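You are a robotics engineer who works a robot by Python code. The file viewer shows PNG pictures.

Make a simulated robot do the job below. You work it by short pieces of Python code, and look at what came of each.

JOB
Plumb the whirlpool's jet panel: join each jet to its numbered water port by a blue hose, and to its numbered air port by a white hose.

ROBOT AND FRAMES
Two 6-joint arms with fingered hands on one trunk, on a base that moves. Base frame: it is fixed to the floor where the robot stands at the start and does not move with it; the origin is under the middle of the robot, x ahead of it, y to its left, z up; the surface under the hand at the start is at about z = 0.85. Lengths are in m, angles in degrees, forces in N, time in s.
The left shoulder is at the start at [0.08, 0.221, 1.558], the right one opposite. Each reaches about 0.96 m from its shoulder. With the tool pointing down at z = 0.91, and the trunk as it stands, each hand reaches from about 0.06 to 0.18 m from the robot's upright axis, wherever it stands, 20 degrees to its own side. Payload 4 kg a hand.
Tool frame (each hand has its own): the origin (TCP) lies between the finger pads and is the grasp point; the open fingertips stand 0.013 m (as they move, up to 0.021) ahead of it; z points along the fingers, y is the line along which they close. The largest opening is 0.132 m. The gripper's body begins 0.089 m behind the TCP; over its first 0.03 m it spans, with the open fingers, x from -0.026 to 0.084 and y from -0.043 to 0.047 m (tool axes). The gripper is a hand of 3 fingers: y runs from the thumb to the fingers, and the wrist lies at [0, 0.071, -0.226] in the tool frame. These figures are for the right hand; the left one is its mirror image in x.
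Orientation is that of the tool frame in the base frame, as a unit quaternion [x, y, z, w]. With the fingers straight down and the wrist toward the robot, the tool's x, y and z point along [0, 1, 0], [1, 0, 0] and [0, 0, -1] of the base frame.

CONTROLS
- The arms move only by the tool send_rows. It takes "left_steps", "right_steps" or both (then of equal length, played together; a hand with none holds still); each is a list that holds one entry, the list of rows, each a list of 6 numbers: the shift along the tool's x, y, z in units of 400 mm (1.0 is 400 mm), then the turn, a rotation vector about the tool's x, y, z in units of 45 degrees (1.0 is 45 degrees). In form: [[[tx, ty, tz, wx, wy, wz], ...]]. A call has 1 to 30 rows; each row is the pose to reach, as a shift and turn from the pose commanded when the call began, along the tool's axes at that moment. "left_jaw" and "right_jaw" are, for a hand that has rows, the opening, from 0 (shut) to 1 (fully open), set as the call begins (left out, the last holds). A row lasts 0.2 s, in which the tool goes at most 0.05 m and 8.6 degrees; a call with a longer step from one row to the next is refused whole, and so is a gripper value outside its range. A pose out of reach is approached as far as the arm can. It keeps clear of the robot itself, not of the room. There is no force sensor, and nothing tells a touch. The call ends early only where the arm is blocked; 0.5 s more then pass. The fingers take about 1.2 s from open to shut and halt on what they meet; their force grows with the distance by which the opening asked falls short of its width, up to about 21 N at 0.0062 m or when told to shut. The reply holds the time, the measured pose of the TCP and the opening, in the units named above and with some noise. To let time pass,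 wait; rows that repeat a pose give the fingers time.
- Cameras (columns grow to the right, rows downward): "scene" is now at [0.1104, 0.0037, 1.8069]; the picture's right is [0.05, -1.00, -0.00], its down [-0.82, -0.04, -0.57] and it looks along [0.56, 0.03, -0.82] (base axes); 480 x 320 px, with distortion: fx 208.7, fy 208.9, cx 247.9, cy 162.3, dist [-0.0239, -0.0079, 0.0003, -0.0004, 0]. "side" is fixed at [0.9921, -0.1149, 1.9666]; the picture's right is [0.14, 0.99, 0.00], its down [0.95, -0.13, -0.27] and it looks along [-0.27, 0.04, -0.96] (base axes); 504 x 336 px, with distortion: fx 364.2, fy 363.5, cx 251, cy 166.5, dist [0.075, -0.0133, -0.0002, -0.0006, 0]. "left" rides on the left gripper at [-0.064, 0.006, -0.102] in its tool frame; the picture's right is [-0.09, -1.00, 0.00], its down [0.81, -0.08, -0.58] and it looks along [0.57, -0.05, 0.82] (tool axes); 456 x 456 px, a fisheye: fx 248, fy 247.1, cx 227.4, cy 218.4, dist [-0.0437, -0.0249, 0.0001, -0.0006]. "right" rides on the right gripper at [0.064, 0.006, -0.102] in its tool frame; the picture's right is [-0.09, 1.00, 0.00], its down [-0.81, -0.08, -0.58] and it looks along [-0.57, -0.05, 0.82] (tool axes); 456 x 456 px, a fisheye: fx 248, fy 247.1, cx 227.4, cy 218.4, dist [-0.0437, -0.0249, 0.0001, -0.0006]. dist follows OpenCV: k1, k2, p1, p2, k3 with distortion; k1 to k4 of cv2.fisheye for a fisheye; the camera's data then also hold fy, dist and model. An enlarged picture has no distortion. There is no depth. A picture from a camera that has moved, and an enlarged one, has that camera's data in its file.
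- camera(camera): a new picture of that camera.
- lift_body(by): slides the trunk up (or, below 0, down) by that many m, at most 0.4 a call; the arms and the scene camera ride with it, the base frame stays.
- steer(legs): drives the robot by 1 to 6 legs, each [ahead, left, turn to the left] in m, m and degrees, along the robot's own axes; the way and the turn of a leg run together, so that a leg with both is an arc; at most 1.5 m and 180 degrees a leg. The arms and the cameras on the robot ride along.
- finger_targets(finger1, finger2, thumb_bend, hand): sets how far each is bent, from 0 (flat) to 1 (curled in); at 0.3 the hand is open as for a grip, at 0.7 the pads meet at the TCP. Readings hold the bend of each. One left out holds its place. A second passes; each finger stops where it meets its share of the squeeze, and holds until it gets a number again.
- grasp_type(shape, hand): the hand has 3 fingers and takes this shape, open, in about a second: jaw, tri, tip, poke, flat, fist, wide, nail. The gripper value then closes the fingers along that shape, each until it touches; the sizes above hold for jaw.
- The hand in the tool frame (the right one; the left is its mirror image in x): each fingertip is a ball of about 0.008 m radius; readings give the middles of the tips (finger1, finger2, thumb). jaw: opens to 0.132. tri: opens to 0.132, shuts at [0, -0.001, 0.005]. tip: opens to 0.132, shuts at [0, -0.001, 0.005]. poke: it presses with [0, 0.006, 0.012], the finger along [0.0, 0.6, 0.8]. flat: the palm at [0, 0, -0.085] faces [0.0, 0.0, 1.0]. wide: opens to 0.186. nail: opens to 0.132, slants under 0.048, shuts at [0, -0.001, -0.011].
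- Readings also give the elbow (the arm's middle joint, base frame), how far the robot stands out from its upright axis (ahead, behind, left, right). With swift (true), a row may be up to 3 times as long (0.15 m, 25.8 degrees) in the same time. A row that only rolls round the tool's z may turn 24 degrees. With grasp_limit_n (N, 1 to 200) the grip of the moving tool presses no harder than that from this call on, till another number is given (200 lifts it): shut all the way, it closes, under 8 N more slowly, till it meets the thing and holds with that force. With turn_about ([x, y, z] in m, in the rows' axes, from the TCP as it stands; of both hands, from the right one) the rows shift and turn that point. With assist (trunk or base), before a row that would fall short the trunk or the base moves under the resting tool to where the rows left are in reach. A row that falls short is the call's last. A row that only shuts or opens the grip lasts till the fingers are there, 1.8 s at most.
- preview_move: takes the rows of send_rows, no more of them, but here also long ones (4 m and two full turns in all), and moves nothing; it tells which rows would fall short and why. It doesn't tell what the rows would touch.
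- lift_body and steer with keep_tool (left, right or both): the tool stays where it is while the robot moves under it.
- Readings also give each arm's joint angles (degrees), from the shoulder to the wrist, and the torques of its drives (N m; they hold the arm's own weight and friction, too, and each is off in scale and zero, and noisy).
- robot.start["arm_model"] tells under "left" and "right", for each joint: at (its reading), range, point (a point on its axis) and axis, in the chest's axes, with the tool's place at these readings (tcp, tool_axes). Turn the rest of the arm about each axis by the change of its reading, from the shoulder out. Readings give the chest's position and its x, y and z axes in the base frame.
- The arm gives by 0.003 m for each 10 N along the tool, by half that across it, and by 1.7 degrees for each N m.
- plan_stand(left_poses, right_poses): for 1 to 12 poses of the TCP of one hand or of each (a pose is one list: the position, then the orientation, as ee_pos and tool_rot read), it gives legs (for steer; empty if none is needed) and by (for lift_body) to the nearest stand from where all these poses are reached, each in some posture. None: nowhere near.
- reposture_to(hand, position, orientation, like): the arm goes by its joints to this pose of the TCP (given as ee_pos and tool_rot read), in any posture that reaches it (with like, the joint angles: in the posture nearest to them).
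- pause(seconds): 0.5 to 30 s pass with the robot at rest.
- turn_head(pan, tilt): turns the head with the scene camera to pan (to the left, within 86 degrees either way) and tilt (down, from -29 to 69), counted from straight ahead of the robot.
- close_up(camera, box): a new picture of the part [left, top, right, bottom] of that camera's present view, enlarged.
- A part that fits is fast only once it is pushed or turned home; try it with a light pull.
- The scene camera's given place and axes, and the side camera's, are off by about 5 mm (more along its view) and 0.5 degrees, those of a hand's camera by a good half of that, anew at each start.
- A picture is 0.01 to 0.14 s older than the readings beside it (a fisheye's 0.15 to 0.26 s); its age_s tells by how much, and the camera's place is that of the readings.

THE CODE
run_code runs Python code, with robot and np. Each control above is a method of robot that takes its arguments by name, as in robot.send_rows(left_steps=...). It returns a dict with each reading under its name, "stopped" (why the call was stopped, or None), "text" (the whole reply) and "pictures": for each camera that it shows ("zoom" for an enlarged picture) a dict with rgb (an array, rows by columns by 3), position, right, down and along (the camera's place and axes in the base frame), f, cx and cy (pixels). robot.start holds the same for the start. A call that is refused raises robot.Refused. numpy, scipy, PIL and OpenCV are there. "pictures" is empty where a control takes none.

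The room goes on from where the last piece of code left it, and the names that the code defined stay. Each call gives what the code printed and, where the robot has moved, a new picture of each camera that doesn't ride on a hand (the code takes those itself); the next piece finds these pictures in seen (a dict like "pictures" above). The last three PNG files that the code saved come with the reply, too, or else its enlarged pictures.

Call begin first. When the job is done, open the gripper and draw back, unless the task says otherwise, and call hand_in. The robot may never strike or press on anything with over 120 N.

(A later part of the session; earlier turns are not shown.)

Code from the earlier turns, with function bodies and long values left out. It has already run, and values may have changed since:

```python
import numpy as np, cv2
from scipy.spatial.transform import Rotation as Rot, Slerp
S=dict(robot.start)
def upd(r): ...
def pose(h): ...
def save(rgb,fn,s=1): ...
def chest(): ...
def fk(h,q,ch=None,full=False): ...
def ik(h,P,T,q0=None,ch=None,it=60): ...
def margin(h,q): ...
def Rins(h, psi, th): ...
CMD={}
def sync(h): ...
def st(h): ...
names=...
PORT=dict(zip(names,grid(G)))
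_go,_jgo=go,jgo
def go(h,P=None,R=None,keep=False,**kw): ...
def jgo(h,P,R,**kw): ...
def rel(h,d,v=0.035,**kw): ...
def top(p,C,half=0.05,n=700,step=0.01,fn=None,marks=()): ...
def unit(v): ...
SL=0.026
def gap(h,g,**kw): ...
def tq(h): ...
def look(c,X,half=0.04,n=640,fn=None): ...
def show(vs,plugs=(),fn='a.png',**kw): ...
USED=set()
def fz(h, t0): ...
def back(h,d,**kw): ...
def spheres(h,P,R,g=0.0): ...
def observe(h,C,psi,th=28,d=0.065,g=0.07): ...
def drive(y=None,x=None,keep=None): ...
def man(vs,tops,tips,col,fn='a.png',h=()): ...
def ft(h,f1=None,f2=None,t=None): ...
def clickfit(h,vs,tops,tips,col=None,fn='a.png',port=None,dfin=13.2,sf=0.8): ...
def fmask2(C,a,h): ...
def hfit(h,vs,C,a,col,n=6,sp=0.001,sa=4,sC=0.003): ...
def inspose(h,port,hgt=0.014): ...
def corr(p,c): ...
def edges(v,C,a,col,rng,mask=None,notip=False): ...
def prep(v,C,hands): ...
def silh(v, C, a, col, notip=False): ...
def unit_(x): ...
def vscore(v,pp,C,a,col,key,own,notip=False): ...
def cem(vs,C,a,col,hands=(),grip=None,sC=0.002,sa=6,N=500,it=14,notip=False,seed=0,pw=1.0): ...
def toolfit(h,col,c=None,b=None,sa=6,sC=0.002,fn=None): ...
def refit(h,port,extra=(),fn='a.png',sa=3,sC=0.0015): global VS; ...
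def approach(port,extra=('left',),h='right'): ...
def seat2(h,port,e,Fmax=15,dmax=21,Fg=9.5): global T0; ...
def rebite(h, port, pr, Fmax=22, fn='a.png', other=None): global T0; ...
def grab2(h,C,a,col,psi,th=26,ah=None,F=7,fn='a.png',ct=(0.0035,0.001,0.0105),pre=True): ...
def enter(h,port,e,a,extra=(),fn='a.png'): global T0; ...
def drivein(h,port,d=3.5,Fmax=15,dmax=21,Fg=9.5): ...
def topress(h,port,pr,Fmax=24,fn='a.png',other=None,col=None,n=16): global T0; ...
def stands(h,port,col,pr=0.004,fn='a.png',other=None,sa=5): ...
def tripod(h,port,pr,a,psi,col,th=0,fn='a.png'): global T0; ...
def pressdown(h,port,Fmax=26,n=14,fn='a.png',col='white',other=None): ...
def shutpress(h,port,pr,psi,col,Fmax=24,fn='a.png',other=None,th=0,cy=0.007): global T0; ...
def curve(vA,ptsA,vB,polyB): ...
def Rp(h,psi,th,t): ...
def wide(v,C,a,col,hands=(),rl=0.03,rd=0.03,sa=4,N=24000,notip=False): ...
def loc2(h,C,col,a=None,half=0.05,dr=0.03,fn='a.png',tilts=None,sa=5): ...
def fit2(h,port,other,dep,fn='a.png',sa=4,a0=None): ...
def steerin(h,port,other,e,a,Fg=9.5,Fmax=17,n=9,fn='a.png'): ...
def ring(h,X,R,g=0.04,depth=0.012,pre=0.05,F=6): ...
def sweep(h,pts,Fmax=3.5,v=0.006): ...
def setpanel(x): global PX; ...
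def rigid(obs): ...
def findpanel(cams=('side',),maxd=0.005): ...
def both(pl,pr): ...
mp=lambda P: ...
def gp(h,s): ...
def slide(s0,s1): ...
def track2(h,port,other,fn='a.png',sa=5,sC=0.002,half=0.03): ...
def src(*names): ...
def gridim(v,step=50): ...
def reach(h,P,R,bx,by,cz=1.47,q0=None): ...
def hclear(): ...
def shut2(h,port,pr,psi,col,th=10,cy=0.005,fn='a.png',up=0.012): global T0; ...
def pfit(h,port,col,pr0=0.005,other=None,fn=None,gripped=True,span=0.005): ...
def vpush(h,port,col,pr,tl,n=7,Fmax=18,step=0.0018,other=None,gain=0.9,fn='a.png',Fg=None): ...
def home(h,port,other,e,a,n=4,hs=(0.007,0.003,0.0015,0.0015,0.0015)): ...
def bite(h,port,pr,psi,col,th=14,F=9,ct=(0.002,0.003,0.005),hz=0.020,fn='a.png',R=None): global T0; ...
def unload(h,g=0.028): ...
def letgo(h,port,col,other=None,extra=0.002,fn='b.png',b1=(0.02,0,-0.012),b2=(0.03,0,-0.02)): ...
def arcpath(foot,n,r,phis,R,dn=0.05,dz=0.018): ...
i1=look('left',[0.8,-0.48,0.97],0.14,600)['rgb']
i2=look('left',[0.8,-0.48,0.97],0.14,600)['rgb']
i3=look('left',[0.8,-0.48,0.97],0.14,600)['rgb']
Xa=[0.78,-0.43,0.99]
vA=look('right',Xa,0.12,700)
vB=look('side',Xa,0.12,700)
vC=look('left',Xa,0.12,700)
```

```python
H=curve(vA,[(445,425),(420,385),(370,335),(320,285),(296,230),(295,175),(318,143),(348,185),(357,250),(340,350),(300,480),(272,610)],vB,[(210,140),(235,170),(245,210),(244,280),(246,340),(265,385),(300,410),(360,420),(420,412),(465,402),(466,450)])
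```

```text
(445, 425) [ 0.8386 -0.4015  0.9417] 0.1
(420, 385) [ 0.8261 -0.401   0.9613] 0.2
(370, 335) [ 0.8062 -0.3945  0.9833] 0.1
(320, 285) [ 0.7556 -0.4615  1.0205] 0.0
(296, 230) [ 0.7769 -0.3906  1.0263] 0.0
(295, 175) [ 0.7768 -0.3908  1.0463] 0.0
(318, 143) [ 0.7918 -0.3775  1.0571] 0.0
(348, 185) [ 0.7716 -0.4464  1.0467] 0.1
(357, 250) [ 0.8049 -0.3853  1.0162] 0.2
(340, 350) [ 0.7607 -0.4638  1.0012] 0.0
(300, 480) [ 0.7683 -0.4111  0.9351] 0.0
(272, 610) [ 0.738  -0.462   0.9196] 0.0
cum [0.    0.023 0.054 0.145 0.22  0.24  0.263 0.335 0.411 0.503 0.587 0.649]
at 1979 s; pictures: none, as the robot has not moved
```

```python
go('right',[0.72,-0.55,1.12],Rins('right',230,10),v=0.025); gap('right',0.0,grasp_limit_n=5)
R=Rins('right',222,0); n=unit([0.67,-0.74,0])
path=[[0.745,-0.372,1.025],[0.775,-0.405,1.03],[0.81,-0.44,1.018],[0.84,-0.47,0.985],[0.862,-0.493,0.945],[0.872,-0.503,0.91]]
go('right',np.array(path[0])+[0,0,0.075],R,v=0.025); go('right',path[0],R,v=0.012)
print(sweep('right',[(p,R) for p in path[1:]],Fmax=5,v=0.01)); st('right')
save(np.hstack([look('left',[0.83,-0.47,0.93],0.12,640)['rgb'],look('right',pose('right')[0],0.09,640)['rgb']]),'a.png')
```

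```text
True
right P [ 0.8698 -0.5072  0.909 ] err [-2.2 -4.2 -1. ] rot [-0.   0.1 -0.1] q [-5.1, 35.5, 0.0, 52.1, -34.8, -65.7, -118.0] gap 0.0001
at 2002 s; pictures: scene, side, a.png
```

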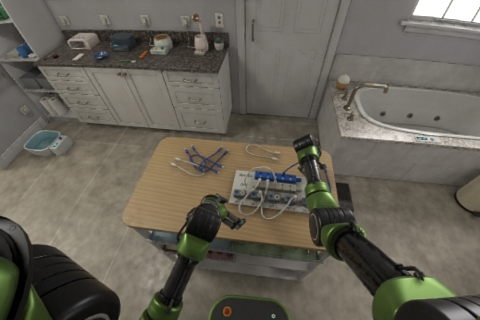

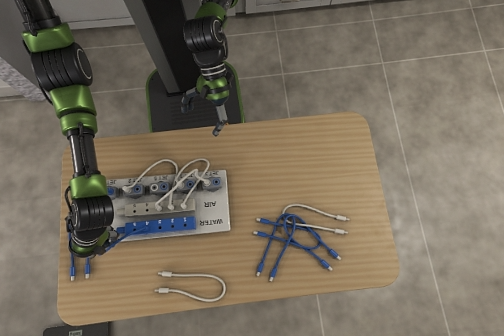

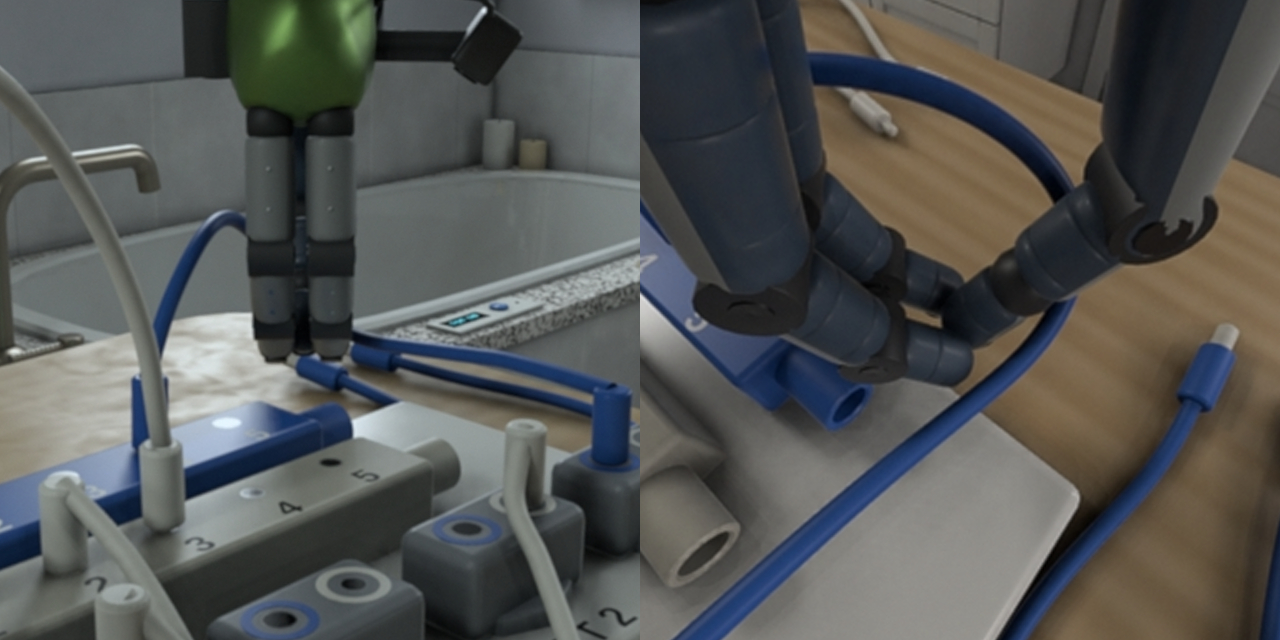

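```python
go('right',[0.879,-0.511,0.874],R,v=0.005); T0=tq('right'); ims=[look('left',[0.85,-0.46,0.92],0.1,480)['rgb']]
for i in range(7):
    rel('right',n*0.005,v=0.003); F=fz('right',T0); print(i,F,round(float(-F@n),1))
    if i in(2,4): ims.append(look('left',[0.85,-0.46,0.92],0.1,480)['rgb'])
    if -F@n>3.5: break
ims.append(look('left',[0.85,-0.46,0.92],0.1,480)['rgb']); st('right')
save(np.hstack(ims),'a.png'); save(look('right',pose('right')[0],0.09,640)['rgb'],'b.png')
```

```text
0 [ 1.1  0.4 -4.1] -0.4
1 [-0.1  1.6 -5.3] 1.3
2 [-4.9  1.8 -8.2] 4.6
right P [ 0.8846 -0.52    0.8748] err [-4.4676  2.1195  0.8   ] rot [-0.4  0.2 -0.3] q [-3.7, 43.0, 0.0, 32.5, -38.6, -55.5, -110.9] gap 0.0001
at 2007 s; pictures: scene, side, a.png, b.png
```

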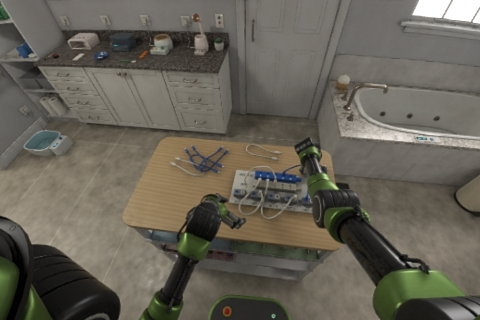

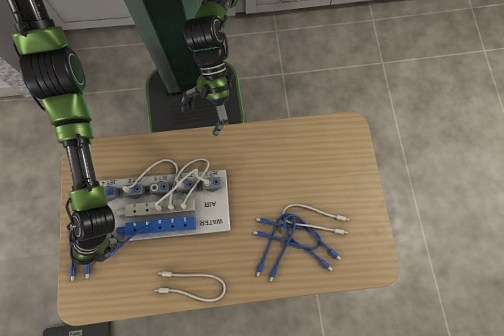

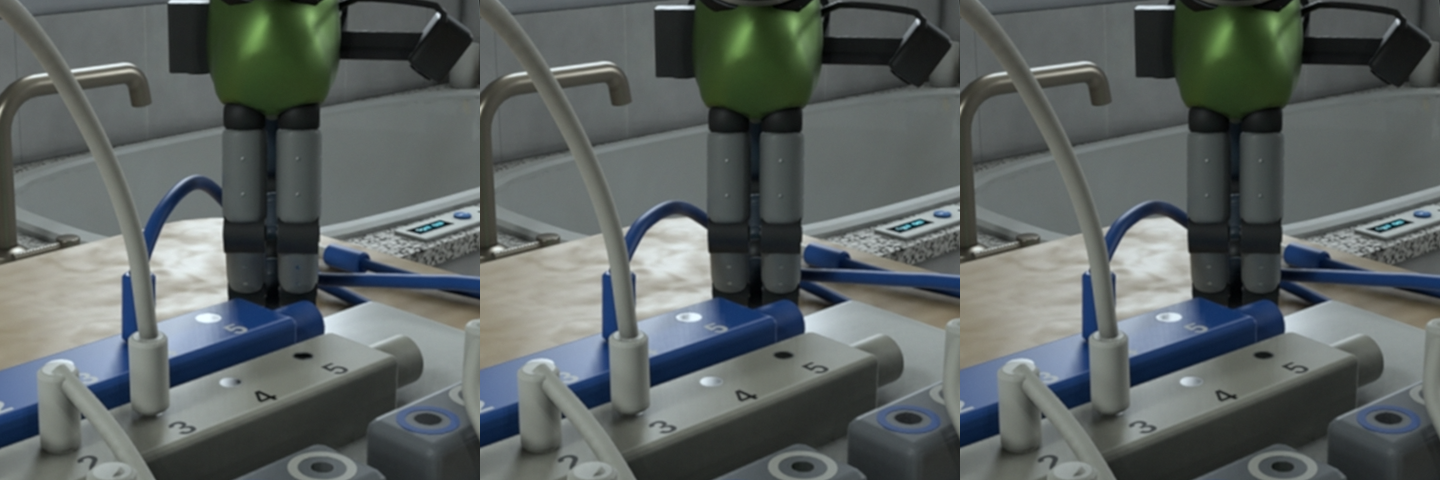

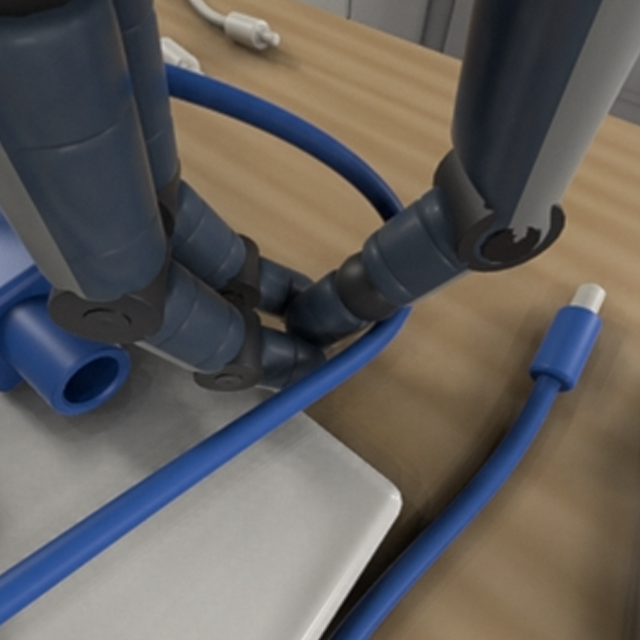

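```python
upd(robot.pause(seconds=3)); ims=[]
for d in ([-0.012,0.008,0.03],[-0.008,0.01,0.04],[-0.01,0.0,0.07]):
    rel('right',d,v=0.008); upd(robot.pause(seconds=0.5)); ims.append(look('left',[0.83,-0.47,0.95],0.13,560)['rgb'])
save(np.hstack(ims),'a.png'); v=look('side',[0.78,-0.45,0.93],0.2,800,'b.png'); print(S['chest position'])
```

```text
[0.1565, -0.2902, 1.4691]
at 2017 s; pictures: scene, side, a.png, b.png
```

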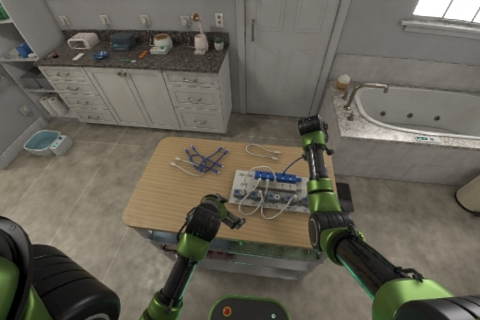

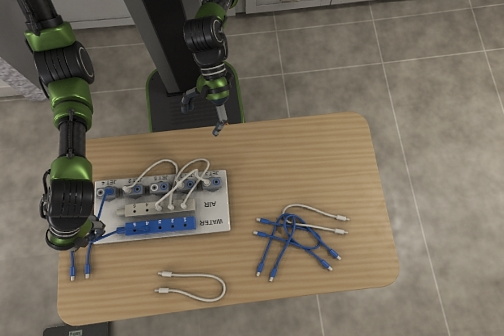

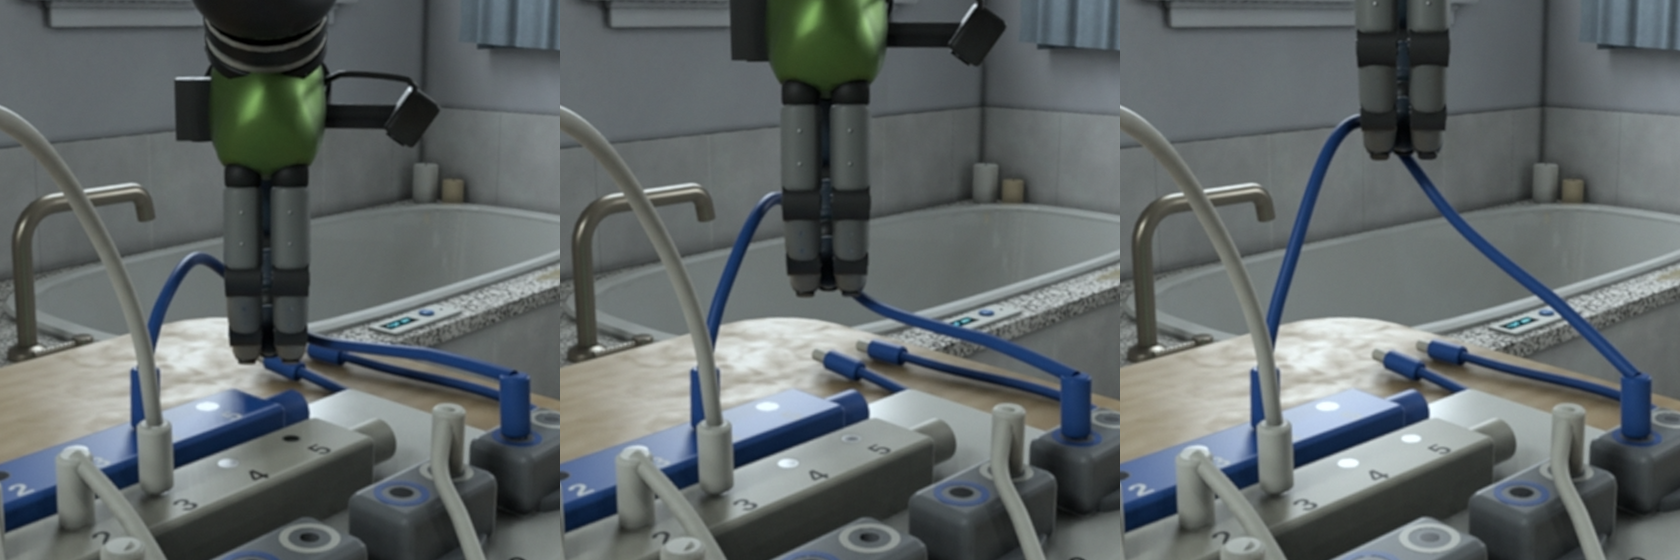

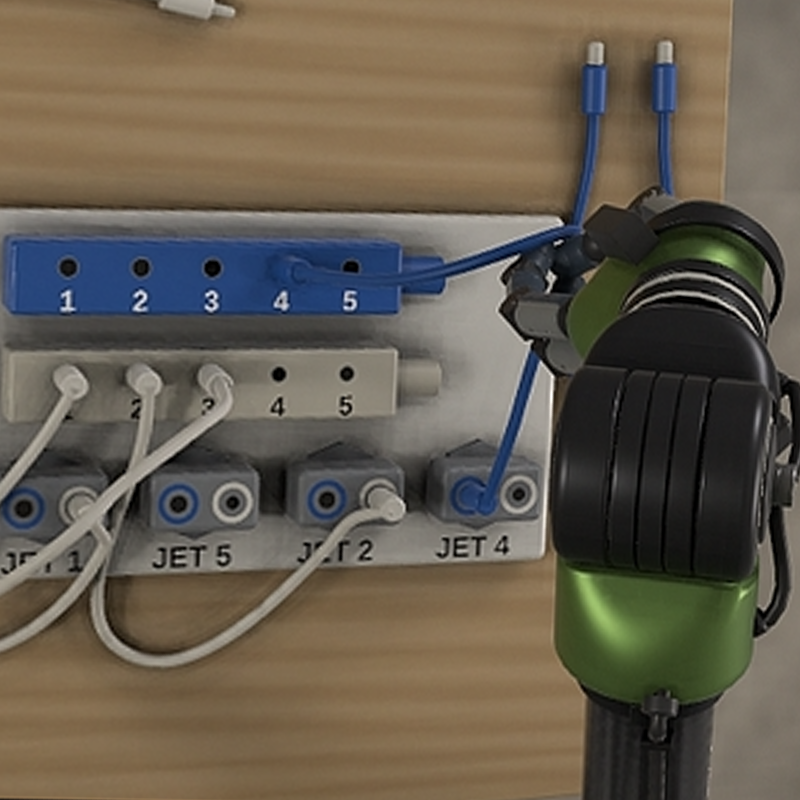

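```python
rel('right',[-0.01,0.01,0.045],v=0.008); rel('right',[-0.02,-0.02,0.04],v=0.012); go('right',[0.76,-0.60,1.11],Rins('right',240,20),v=0.02); observe('right',np.array([0.80,-0.45,0.97]),235,th=35,d=0.17,g=0.09); upd(robot.pause(seconds=1))
Xa=[0.80,-0.45,0.99]; vA=look('left',Xa,0.12,640); vB=look('side',Xa,0.12,640); vC=look('right',Xa,0.12,640); save(np.hstack([gridim(vA),gridim(vB),gridim(vC)]),'a.png')
```

```text
at 2026 s; pictures: scene, side, a.png
```

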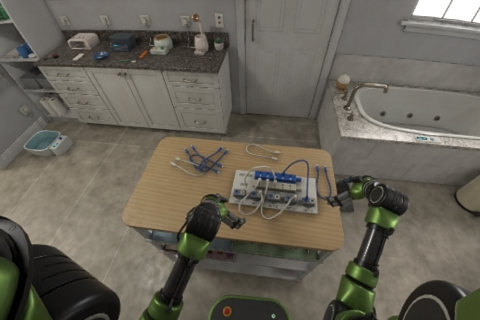

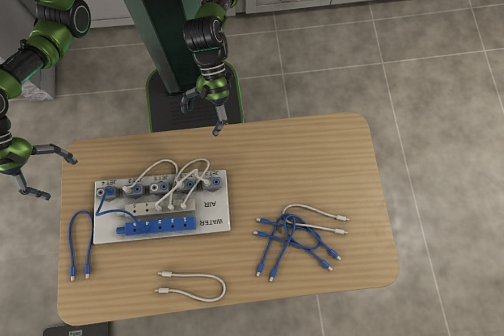

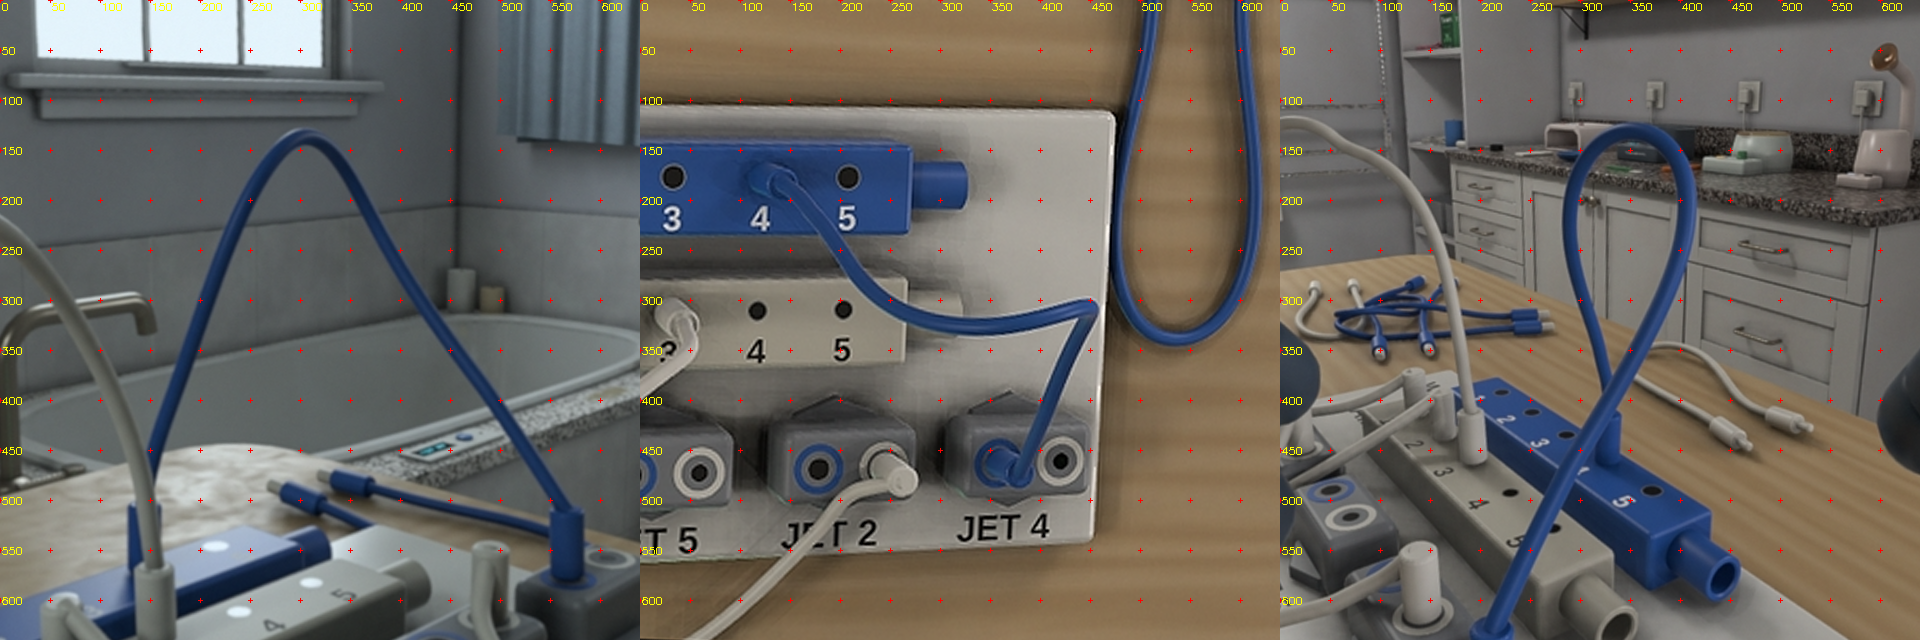

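```python
HB4=curve(vA,[(170,410),(200,320),(240,215),(275,155),(305,135),(340,170),(385,255),(440,345),(500,430),(545,490)],vC,[(330,415),(315,340),(295,270),(289,210),(305,155),(345,130),(385,148),(408,200),(395,270),(350,350),(300,440),(250,530),(215,610)])
def dens(Hs,step=0.005):
    Hs=np.array(Hs,float); s=np.r_[0,np.cumsum(np.linalg.norm(np.diff(Hs,axis=0),axis=1))]; t=np.arange(0,s[-1],step); return np.stack([np.interp(t,s,Hs[:,i]) for i in range(3)],1)
def ptop(p): return PORT[p]+[0,0,SL]
HOSE={}
HOSE['B4']=dens([ptop('W4')]+list(HB4)+[ptop('J4w')])
HOSE['W3']=dens([ptop('J3a'),[0.728,-0.229,0.955],[0.728,-0.228,0.98],[0.722,-0.229,1.012],[0.728,-0.236,1.037],[0.736,-0.2476,1.05],[0.7483,-0.2619,1.0545],[0.762,-0.2771,1.0495],[0.7757,-0.3008,1.0365],[0.7844,-0.3237,1.0172],[0.7903,-0.3409,0.9946],[0.792,-0.357,0.955],ptop('A3')])
def hoseclear(h,P,R,g=0.028):
    A=spheres(h,P,R,g); out={k:round(float((np.linalg.norm(A[0][:,None]-v[None],axis=2)-A[1][:,None]).min()-0.003)*1000) for k,v in HOSE.items()}
    Q=np.array([PORT[p]+[0,0,z] for p in USED for z in (0.005,0.012,0.02)]); out['plug']=round(float((np.linalg.norm(A[0][:,None]-Q[None],axis=2)-A[1][:,None]).min()-0.007)*1000); return out
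def options(port):
    for h,psis in (('right',(215,235,252,268)),('left',(80,100,120,140))):
        row=[]
        for psi in psis:
            R=Rins(h,psi,14); s=1 if h=='right' else -1; cs=[hoseclear(h,PORT[port]+[0,0,z]-R@[s*0.002,0.003,0.005],R) for z in (0.018,0.035)]
            row.append((psi,{k:min(c[k] for c in cs) for k in cs[0] if min(c[k] for c in cs)<12}))
        print(port,h,row)
for p in names:
    if p not in USED: options(p)
```

```text
(170, 410) [ 0.8439 -0.4135  0.9546] 0.0
(200, 320) [ 0.8209 -0.4087  0.9929] 0.1
(240, 215) [ 0.8425 -0.4508  1.0266] 0.2
(275, 155) [ 0.8275 -0.4553  1.0502] 0.0
(305, 135) [ 0.8087 -0.4518  1.0582] 0.0
(340, 170) [ 0.8128 -0.4766  1.0442] 0.1
(385, 255) [ 0.7986 -0.4874  1.0109] 0.0
(440, 345) [ 0.7724 -0.4889  0.9781] 0.1
(500, 430) [ 0.7453 -0.4906  0.9488] 0.0
(545, 490) [ 0.7276 -0.4947  0.9282] 0.2
cum [0.    0.045 0.103 0.131 0.152 0.181 0.219 0.261 0.301 0.328]
J4a right [(215, {'B4': -5, 'plug': -10}), (235, {'B4': 2, 'plug': -4}), (252, {'B4': 9, 'plug': 3}), (268, {'plug': 9})]
J4a left [(80, {'plug': 9}), (100, {'B4': 2}), (120, {'B4': -12}), (140, {'B4': -11, 'plug': 4})]
J2w right [(215, {'B4': 2, 'plug': 4}), (235, {}), (252, {}), (268, {'plug': 11})]
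J2w left [(80, {}), (100, {'plug': 4}), (120, {'plug': -4}), (140, {'plug': -10})]
J5a right [(215, {}), (235, {}), (252, {}), (268, {'W3': 11})]
J5a left [(80, {'W3': 3}), (100, {'W3': -4}), (120, {'W3': 9}), (140, {})]
J5w right [(215, {'plug': 7}), (235, {}), (252, {'W3': 3}), (268, {'W3': -7})]
J5w left [(80, {'W3': -7}), (100, {'W3': 3}), (120, {}), (140, {})]
J1w right [(215, {'W3': -2, 'plug': 4}), (235, {'W3': 6}), (252, {'W3': -4}), (268, {'W3': -13, 'plug': 11})]
J1w left [(80, {'W3': -29}), (100, {'W3': -27, 'plug': 4}), (120, {'W3': -26, 'plug': -4}), (140, {'W3': -29, 'plug': -10})]
J3w right [(215, {'W3': -18, 'plug': 4}), (235, {'W3': -15}), (252, {'W3': -12}), (268, {'W3': -12, 'plug': 11})]
J3w left [(80, {}), (100, {'W3': 8, 'plug': 4}), (120, {'W3': 1, 'plug': -4}), (140, {'W3': -7, 'plug': -10})]
A5 right [(215, {'B4': -3}), (235, {'B4': -10}), (252, {'B4': -19}), (268, {'B4': -28})]
A5 left [(80, {'B4': -14, 'W3': -4}), (100, {'B4': -14, 'W3': 2}), (120, {'B4': -3, 'plug': 10}), (140, {'B4': 3})]
A4 right [(215, {'B4': 9, 'W3': -2, 'plug': -4}), (235, {'B4': -3, 'W3': 7, 'plug': 2}), (252, {'B4': -12, 'plug': 6}), (268, {'B4': -13, 'plug': 1})]
A4 left [(80, {'B4': -6, 'W3': -1, 'plug': 2}), (100, {'B4': 6, 'W3': -8, 'plug': 5}), (120, {'W3': 7}), (140, {'W3': 1, 'plug': 7})]
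W5 right [(215, {'B4': -32, 'plug': -4}), (235, {'B4': -26, 'plug': 2}), (252, {'B4': -26, 'plug': 8}), (268, {'B4': -24})]
W5 left [(80, {'B4': -5}), (100, {'B4': -5}), (120, {'B4': -7, 'W3': 2}), (140, {'B4': -8, 'plug': 7})]
W3 right [(215, {'B4': 6, 'W3': -3, 'plug': 7}), (235, {'B4': 9, 'W3': -11, 'plug': 3}), (252, {'B4': -4, 'W3': -6, 'plug': 0}), (268, {'B4': -16, 'W3': -10, 'plug': 6})]
W3 left [(80, {'W3': -10, 'plug': 5}), (100, {'W3': -12, 'plug': 1}), (120, {'B4': 6, 'W3': -3, 'plug': 2}), (140, {'B4': -2, 'W3': -14, 'plug': -4})]
W2 right [(215, {'W3': 4, 'plug': 9}), (235, {'W3': 1, 'plug': 3}), (252, {'B4': -8, 'W3': -2, 'plug': 0}), (268, {'B4': -4, 'W3': -6, 'plug': 6})]
W2 left [(80, {'plug': 5}), (100, {'W3': -2, 'plug': 1}), (120, {'W3': 0, 'plug': 3}), (140, {'W3': -5, 'plug': 9})]
W1 right [(215, {'W3': -12}), (235, {'W3': 6, 'plug': 3}), (252, {'plug': 0}), (268, {'plug': 6})]
W1 left [(80, {'plug': 5}), (100, {'plug': 1}), (120, {'plug': 3}), (140, {'plug': 9})]
at 2026 s; pictures: none, as the robot has not moved
```

```python
def overport(h,port,psi,th=14,off=(0.035,0,-0.02),g=0.03,hz=0.018):
    s=1 if h=='right' else -1; R=Rins(h,psi,th); gap(h,g,grasp_limit_n=10)
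    go(h,PORT[port]+[0,0,hz]-R@[s*0.002,0.003,0.005]+R@(np.array(off)*[s,1,1]),R,v=0.02)
for psi in (200,240): print(hoseclear('right',PORT['J4w']+[0,0,0.013]-Rins('right',psi,10)@[0.002,0.003,0.005],Rins('right',psi,10)))
go('right',[0.66,-0.56,0.99],Rins('right',205,14),v=0.025); overport('right','J4w',200,10)
bite('right','J4w',0.0,200,'blue',th=10,F=8,hz=0.015,fn=None)
X=PORT['J4w']+[0,0,0.015]; P,R=CMD['right']; ims=[look('left',Xa,0.13,560)['rgb']]
for k in (20,40):
    Rz=Rot.from_euler('z',k,degrees=True).as_matrix(); _go('right',X+Rz@(P-X),Rz@R,v=0.004,w=3,about=R.T@(X-P)); print(fz('right',T0),(np.array(S['right_fingertips'])*1000).round(0).tolist()); ims.append(look('left',Xa,0.13,560)['rgb'])
save(np.hstack(ims),'a.png')
```

```text
{'B4': 14, 'W3': 110, 'plug': -2}
{'B4': 15, 'W3': 133, 'plug': 6}
servo [ 3.8  1.4 -1.1] 4
servo [-0.9  0.2 -2.1] 5
servo [ 0.7 -0.2  0.1] 4
[[11.5, 9.5, 5.7], [-12.4, 8.3, 5.2], [-0.3, -10.4, 4.6]] [-0.6 -0.1  0. ]
[-1.1 -1.  -0.3] [[13.0, 11.0, 6.0], [-12.0, 8.0, 5.0], [-0.0, -9.0, 4.0]]
[-1.  -1.7  0.9] [[13.0, 11.0, 6.0], [-12.0, 7.0, 5.0], [-0.0, -9.0, 4.0]]
at 2043 s; pictures: scene, side, a.png
```

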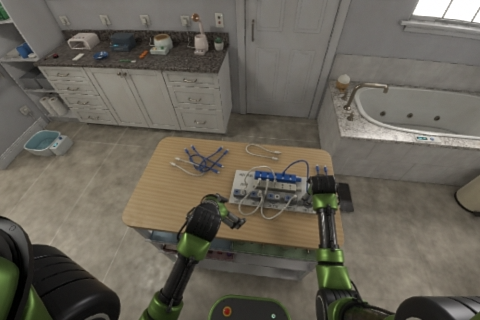

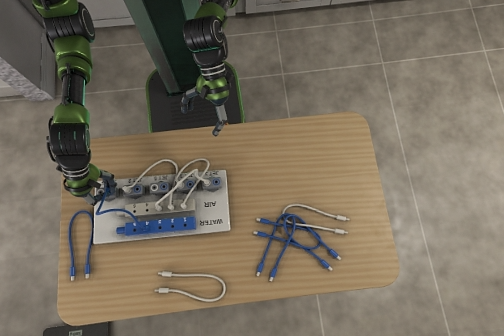

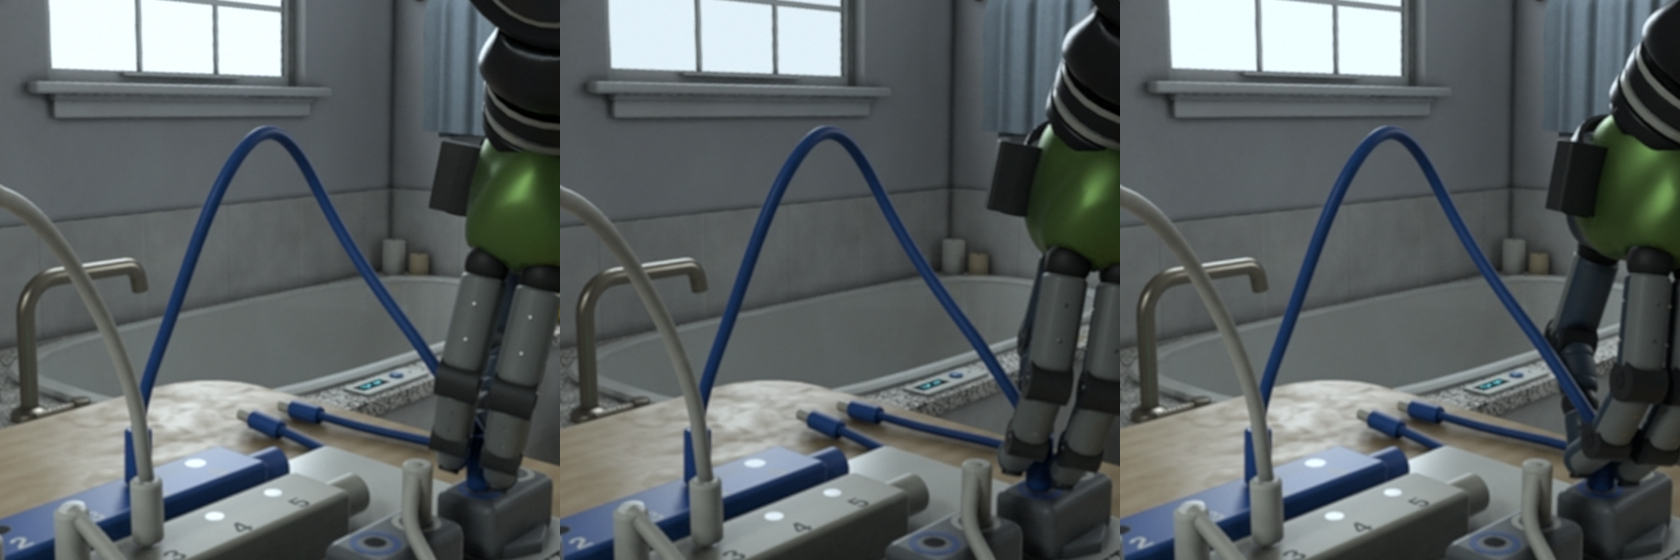

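```python
gap('right',0.03,grasp_limit_n=200); upd(robot.pause(seconds=0.6)); back('right',[0.02,0,-0.012],v=0.008); back('right',[0.03,0,-0.02],v=0.012)
pr,tl,sc,im,_,_=pfit('right','J4w','blue',0.002,None,fn='b.png',gripped=False); print(pr,tl,sc)
go('right',[0.66,-0.60,1.05],Rins('right',235,25),v=0.025)
v=look('side',[0.99,-0.29,0.853],0.14,800); top(v,[0.99,-0.29,0.853],0.12,800,0.02,'a.png')
```

```text
0.001355461203309528 [-1.0437  2.7723] 12.733843282518016
at 2049 s; pictures: scene, side, b.png, a.png
```

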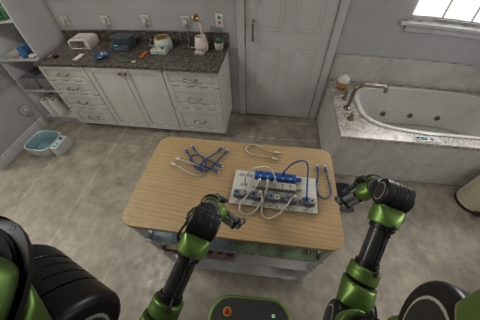

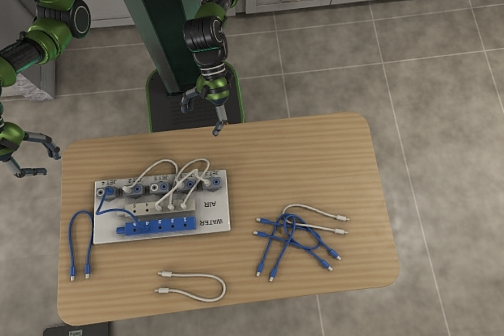

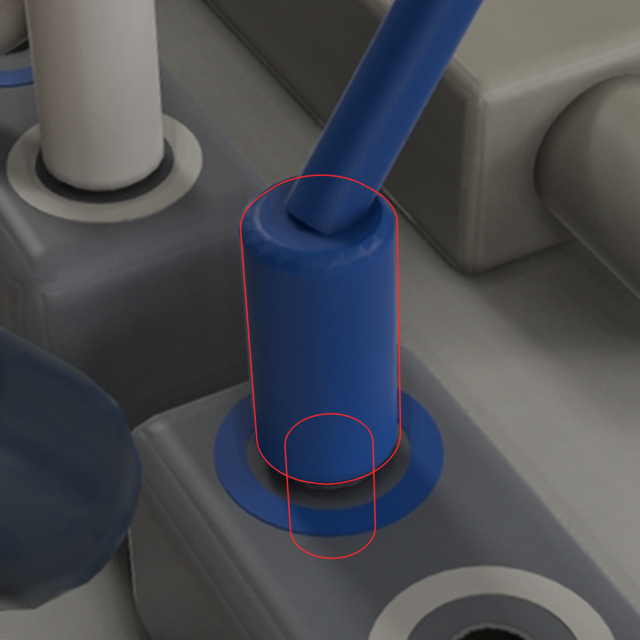

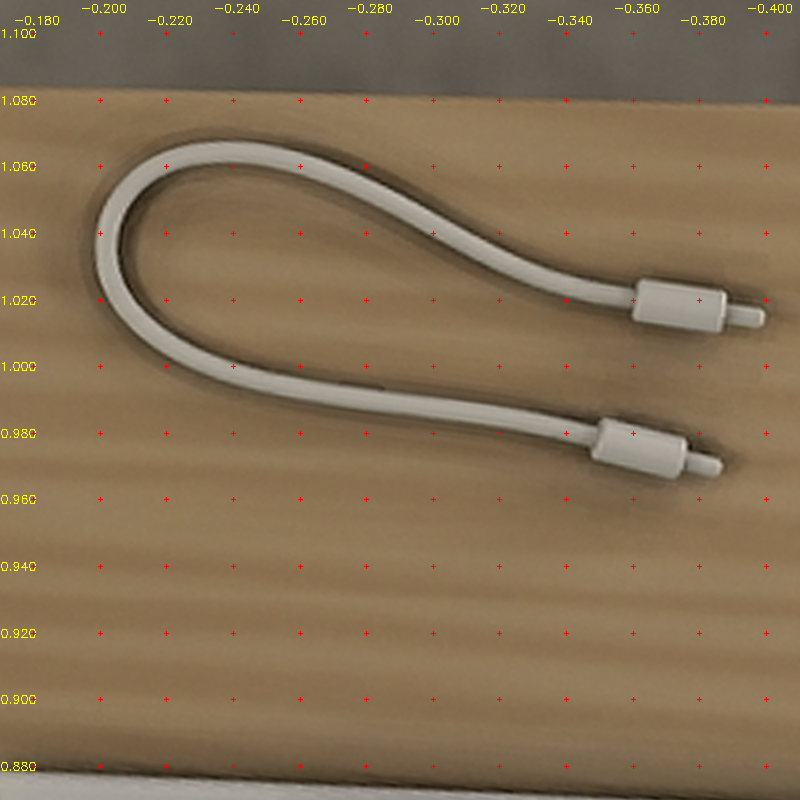

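```python
observe('left',PORT['J4w']+[0,0,0.02],150,th=32,d=0.17,g=0.09)
go('right',[0.68,-0.57,0.98],Rins('right',240,16),v=0.02); overport('right','J4w',240,12)
pr,tl,sc,im,_,_=pfit('right','J4w','blue',0.002,'left',fn='b.png',gripped=False); print(pr,tl,sc)
bite('right','J4w',0.001,240,'blue',th=12,F=9,hz=0.019,fn=None)
def firm(h,F1=13,n=8):
    log=[]
    for i in range(n):
        rel(h,[0,0,-0.002],v=0.002); F=fz(h,T0); log.append(F.tolist())
        if F[2]>F1: break
    print(log)
firm('right'); unload('right'); back('right',[0.02,0,-0.012],v=0.008); back('right',[0.02,0,-0.012],v=0.012)
pr,tl,sc,im,_,_=pfit('right','J4w','blue',0.002,'left',fn='a.png',gripped=False); print(pr,tl,sc)
```

```text
0.0015896839192941351 [-1.6361  1.5672] 33.36446333387177
servo [1.6 0.1 0.9] 6
servo [1.7 0.  1. ] 6
servo [ 0.2  1.2 -1.1] 6
[[11.4, 12.4, 4.5], [-12.2, 6.1, 3.3], [1.0, -9.2, 3.3]] [ 0.8 -0.4 -1. ]
[[-0.1, 0.4, 2.5], [-1.0, -0.3, 6.7], [-1.7, -0.7, 8.1], [-2.1, -0.8, 9.8], [-3.0, -1.6, 11.3], [-3.2, -2.3, 11.9], [-3.8, -2.6, 12.3], [-2.3, -1.1, 12.6]]
unloaded 2.0 [[12.0, 22.0, 6.0], [-12.0, 21.0, 5.0], [0.0, -23.0, 4.0]]
0.0004326857755612152 [-2.0655 -0.3237] 29.732823165131602
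at 2074 s; pictures: scene, side, b.png, a.png
```

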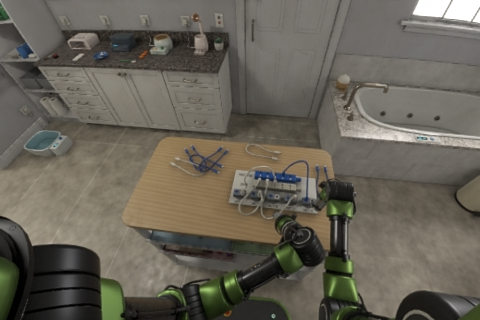

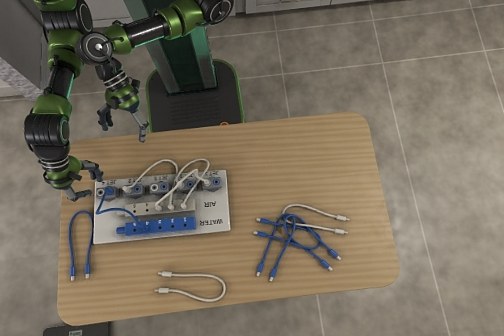

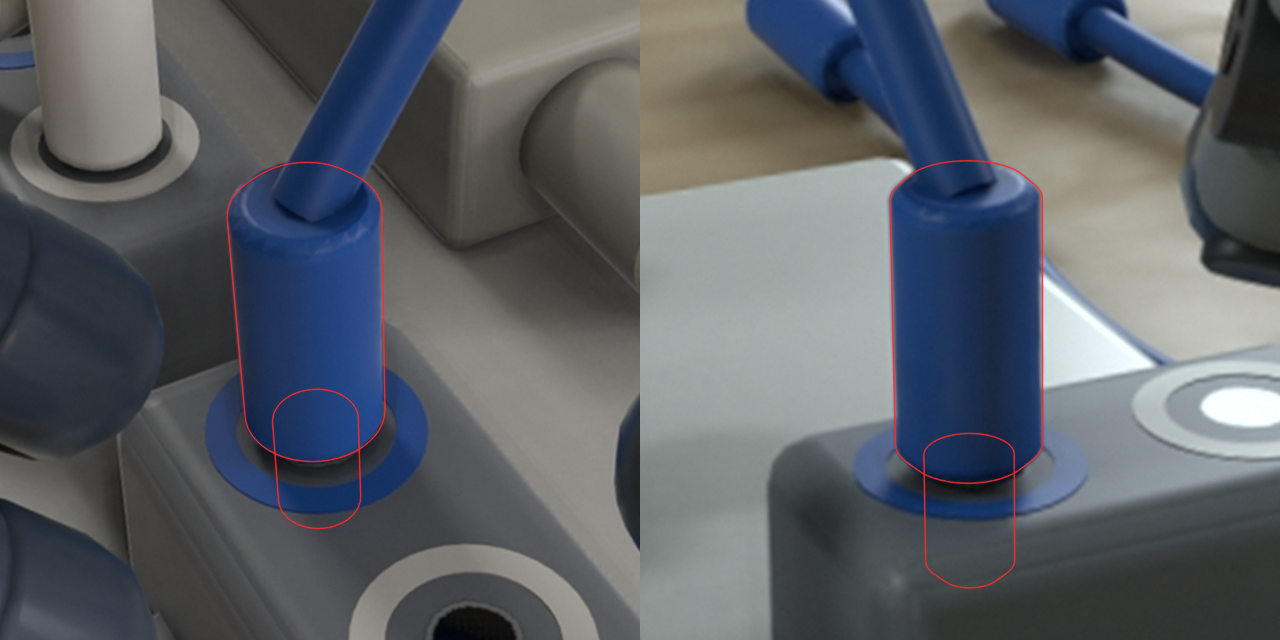

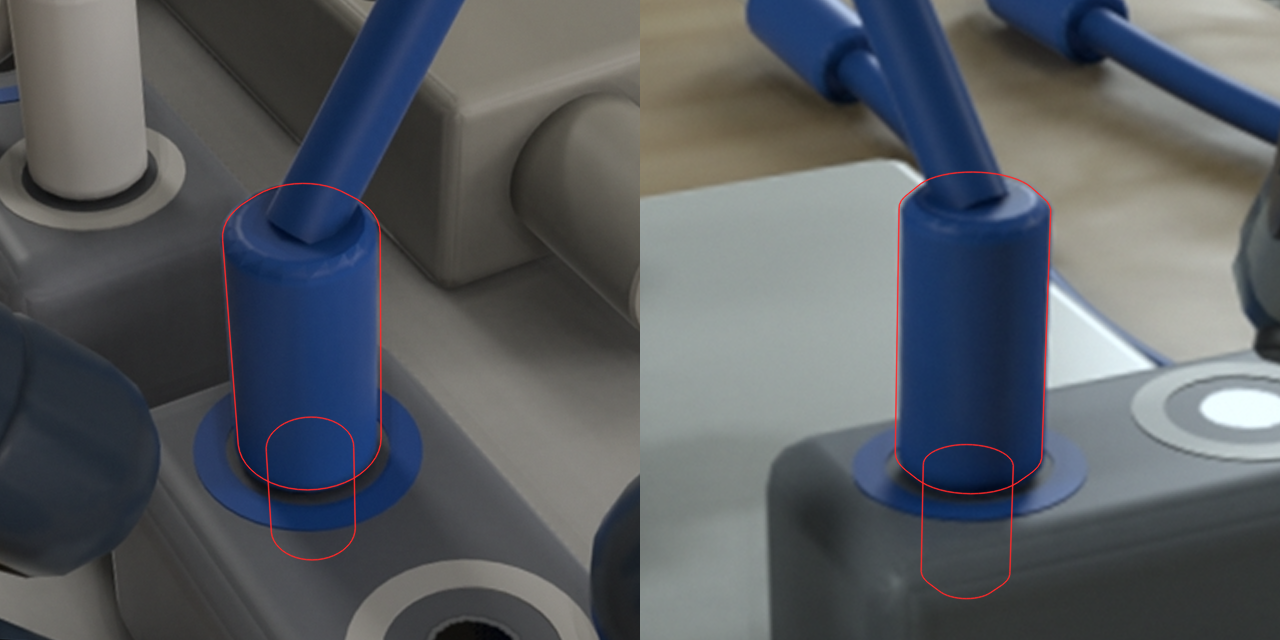

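```python
def armclear(h,P,R,bx=None,by=None,cz=None,q0=None):
    c,C=chest(); X,Y,_=S['robot x, y, heading']; ch=(c+[0 if bx is None else bx-X,0 if by is None else by-Y,0 if cz is None else cz-c[2]],C)
    q,e=ik(h,np.array(P,float),R,q0 if q0 is not None else [-20,20,0,70,0,-60,-130],ch,150); p,t,pts,axs=fk(h,q,ch,True)
    W=np.array(P)+R@[0,0.071,-0.226]; E=pts[2]; L=E+(W-E)*np.linspace(0,1,30)[:,None]
    return q.round(),round(e,4),round(margin(h,q).min()),{k:round(float(np.linalg.norm(L[:,None]-v[None],axis=2).min()-0.05)*1000) for k,v in HOSE.items()},E.round(2)
for by in (-0.15,-0.22,-0.29):
  for cz in (1.40,1.35,1.30):
    print(by,cz,armclear('left',[0.9875,-0.297,0.8635],Rins('left',83,0),0.185,by,cz))
print(S['left_elbow'] if 'left_elbow' in S else [k for k in S if 'elbow' in k], fk('left',S['left_joint angles'],None,True)[2].round(3))
```

```text
-0.15 1.4 (array([ -29.,   62.,    0.,   10.,  -19.,  -33., -148.]), np.float64(0.0864), 8, {'B4': 132, 'W3': 61}, array([ 0.57, -0.1 ,  1.26]))
-0.15 1.35 (array([ -29.,   65.,    0.,   11.,  -20.,  -36., -147.]), np.float64(0.0669), 9, {'B4': 132, 'W3': 54}, array([ 0.57, -0.1 ,  1.23]))
-0.15 1.3 (array([ -29.,   66.,    0.,   17.,  -16.,  -45., -152.]), np.float64(0.0554), 15, {'B4': 132, 'W3': 42}, array([ 0.58, -0.1 ,  1.18]))
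-0.22 1.4 (array([ -24.,   61.,    0.,   10.,  -16.,  -32., -153.]), np.float64(0.0595), 8, {'B4': 132, 'W3': 59}, array([ 0.58, -0.14,  1.25]))
-0.22 1.35 (array([ -24.,   66.,    0.,    8.,  -16.,  -35., -154.]), np.float64(0.0418), 6, {'B4': 132, 'W3': 53}, array([ 0.59, -0.14,  1.23]))
-0.22 1.3 (array([ -24.,   65.,    0.,   17.,  -14.,  -44., -157.]), np.float64(0.0266), 15, {'B4': 131, 'W3': 36}, array([ 0.59, -0.14,  1.18]))
-0.29 1.4 (array([ -19.,   61.,    0.,   10.,  -12.,  -31., -161.]), np.float64(0.0376), 8, {'B4': 132, 'W3': 57}, array([ 0.59, -0.18,  1.25]))
-0.29 1.35 (array([ -19.,   61.,    0.,   17.,  -11.,  -39., -163.]), np.float64(0.019), 9, {'B4': 131, 'W3': 40}, array([ 0.59, -0.18,  1.2 ]))
-0.29 1.3 (array([ -19.,   67.,    0.,   12.,  -11.,  -40., -162.]), np.float64(0.0009), 10, {'B4': 131, 'W3': 38}, array([ 0.6 , -0.18,  1.19]))
[0.2629, -0.1269, 1.0999] [[ 0.227 -0.07   1.575]
 [ 0.227 -0.07   1.472]
 [ 0.261 -0.129  1.101]
 [ 0.318 -0.23   1.1  ]
 [ 0.426 -0.423  1.173]
 [ 0.474 -0.398  1.127]]
at 2074 s; pictures: none, as the robot has not moved
```

```python
for by in (-0.33,-0.37):
  for cz in (1.32,1.28,1.24):
    print(by,cz,armclear('left',[0.9875,-0.297,0.8635],Rins('left',85,0),0.19,by,cz),armclear('left',[0.9875,-0.297,0.91],Rins('left',85,0),0.19,by,cz)[:3])
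print(S['right_elbow'],S['left_elbow'])
for P_ in ([0.60,-0.62,1.3],[0.58,-0.70,1.25]):
    print(armclear('right',P_,Rins('right',225,50),q0=[40,14,0,130,40,-100,-150]))
```

```text
-0.33 1.32 (array([ -16.,   57.,    0.,   29.,   -9.,  -47., -165.]), np.float64(0.0001), 7, {'B4': 125, 'W3': 16}, array([ 0.59, -0.2 ,  1.15])) (array([ -16.,   55.,    0.,   40.,   -8.,  -57., -167.]), np.float64(0.0), 5)
-0.33 1.28 (array([ -16.,   55.,    0.,   39.,   -8.,  -55., -167.]), np.float64(0.0), 5, {'B4': 121, 'W3': -6}, array([ 0.59, -0.2 ,  1.1 ])) (array([ -16.,   56.,    0.,   46.,   -8.,  -63., -168.]), np.float64(0.0), 4)
-0.33 1.24 (array([ -16.,   56.,    0.,   45.,   -8.,  -62., -168.]), np.float64(0.0), 4, {'B4': 117, 'W3': -25}, array([ 0.59, -0.2 ,  1.06])) (array([ -16.,   57.,    0.,   50.,   -7.,  -68., -169.]), np.float64(0.0), 3)
-0.37 1.32 (array([ -13.,   53.,    0.,   37.,   -6.,  -51., -170.]), np.float64(0.0), 2, {'B4': 121, 'W3': 3}, array([ 0.58, -0.22,  1.13])) (array([ -13.,   52.,    0.,   46.,   -5.,  -59., -171.]), np.float64(0.0), 1)
-0.37 1.28 (array([ -13.,   52.,    0.,   45.,   -6.,  -58., -171.]), np.float64(0.0), 1, {'B4': 116, 'W3': -17}, array([ 0.58, -0.22,  1.08])) (array([ -13.,   53.,    0.,   51.,   -5.,  -65., -172.]), np.float64(0.0006), 0)
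-0.37 1.24 (array([ -13.,   53.,    0.,   50.,   -5.,  -64., -172.]), np.float64(0.0001), 0, {'B4': 112, 'W3': -35}, array([ 0.58, -0.22,  1.05])) (array([ -13.,   55.,    0.,   54.,   -5.,  -70., -172.]), np.float64(0.0033), 0)
[0.2738, -0.5166, 1.0973] [0.2629, -0.1269, 1.0999]
(array([  43.,   17.,    0.,  147.,   36., -108., -128.]), np.float64(0.0122), 0, {'B4': 396, 'W3': 490}, array([ 0.34, -0.61,  1.12]))
(array([  56.,   12.,    0.,  139.,   45., -101., -141.]), np.float64(0.0), 8, {'B4': 427, 'W3': 521}, array([ 0.3 , -0.61,  1.11]))
at 2074 s; pictures: none, as the robot has not moved
```

```python
go('right',[0.66,-0.62,1.02],None,v=0.02); gap('right',0.04); jgo('right',[0.58,-0.70,1.22],Rins('right',225,50),q0=[50,12,0,135,45,-100,-140])
go('left',[0.58,-0.30,1.13],Rins('left',125,32),v=0.03); gap('left',0.04)
jgo('left',[0.87,-0.24,1.21],Rins('left',90,3),q0=[-20,40,0,80,0,-90,-160],zmin=1.07); st('left')
drive(-0.33,0.19); upd(robot.lift_body(by=-0.15)); sync('left'); sync('right'); st('left'); print(S['chest position'],S['left_elbow'],S['right_elbow'])
gap('left',0.05); go('left',[0.975,-0.297,0.96],Rins('left',85,0),v=0.02); go('left',[0.987,-0.297,0.915],None,v=0.015); upd(robot.pause(seconds=0.5)); st('left')
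v=look('left',[0.985,-0.315,0.8535],0.055,700); top(v,[0.985,-0.315,0.8535],0.05,800,0.01,'a.png')
```

```text
left P [ 0.87   -0.2393  1.2133] err [0.  0.7 3.3] rot [ 0.1  0.2 -0.2] q [-15.9, 47.6, 0.0, 83.3, -7.4, -91.3, -166.5] gap 0.0384
drive None [0.1958, -0.3311, 0.6]
left P [ 0.9113 -0.2787  1.0633] err [0. 0. 0.] rot [0. 0. 0.] q [-16.0, 47.6, 0.0, 83.4, -7.5, -91.3, -166.4] gap 0.0384
[0.198, -0.332, 1.321] [0.5646, -0.1889, 1.0973] [0.3284, -0.6275, 0.9536]
left P [ 0.9853 -0.2982  0.9133] err [-1.7 -1.2 -1.7] rot [-0.2  0.   0.1] q [-16.4, 52.6, 0.0, 46.9, -7.9, -60.0, -167.4] gap 0.0485
at 2095 s; pictures: scene, side, a.png
```

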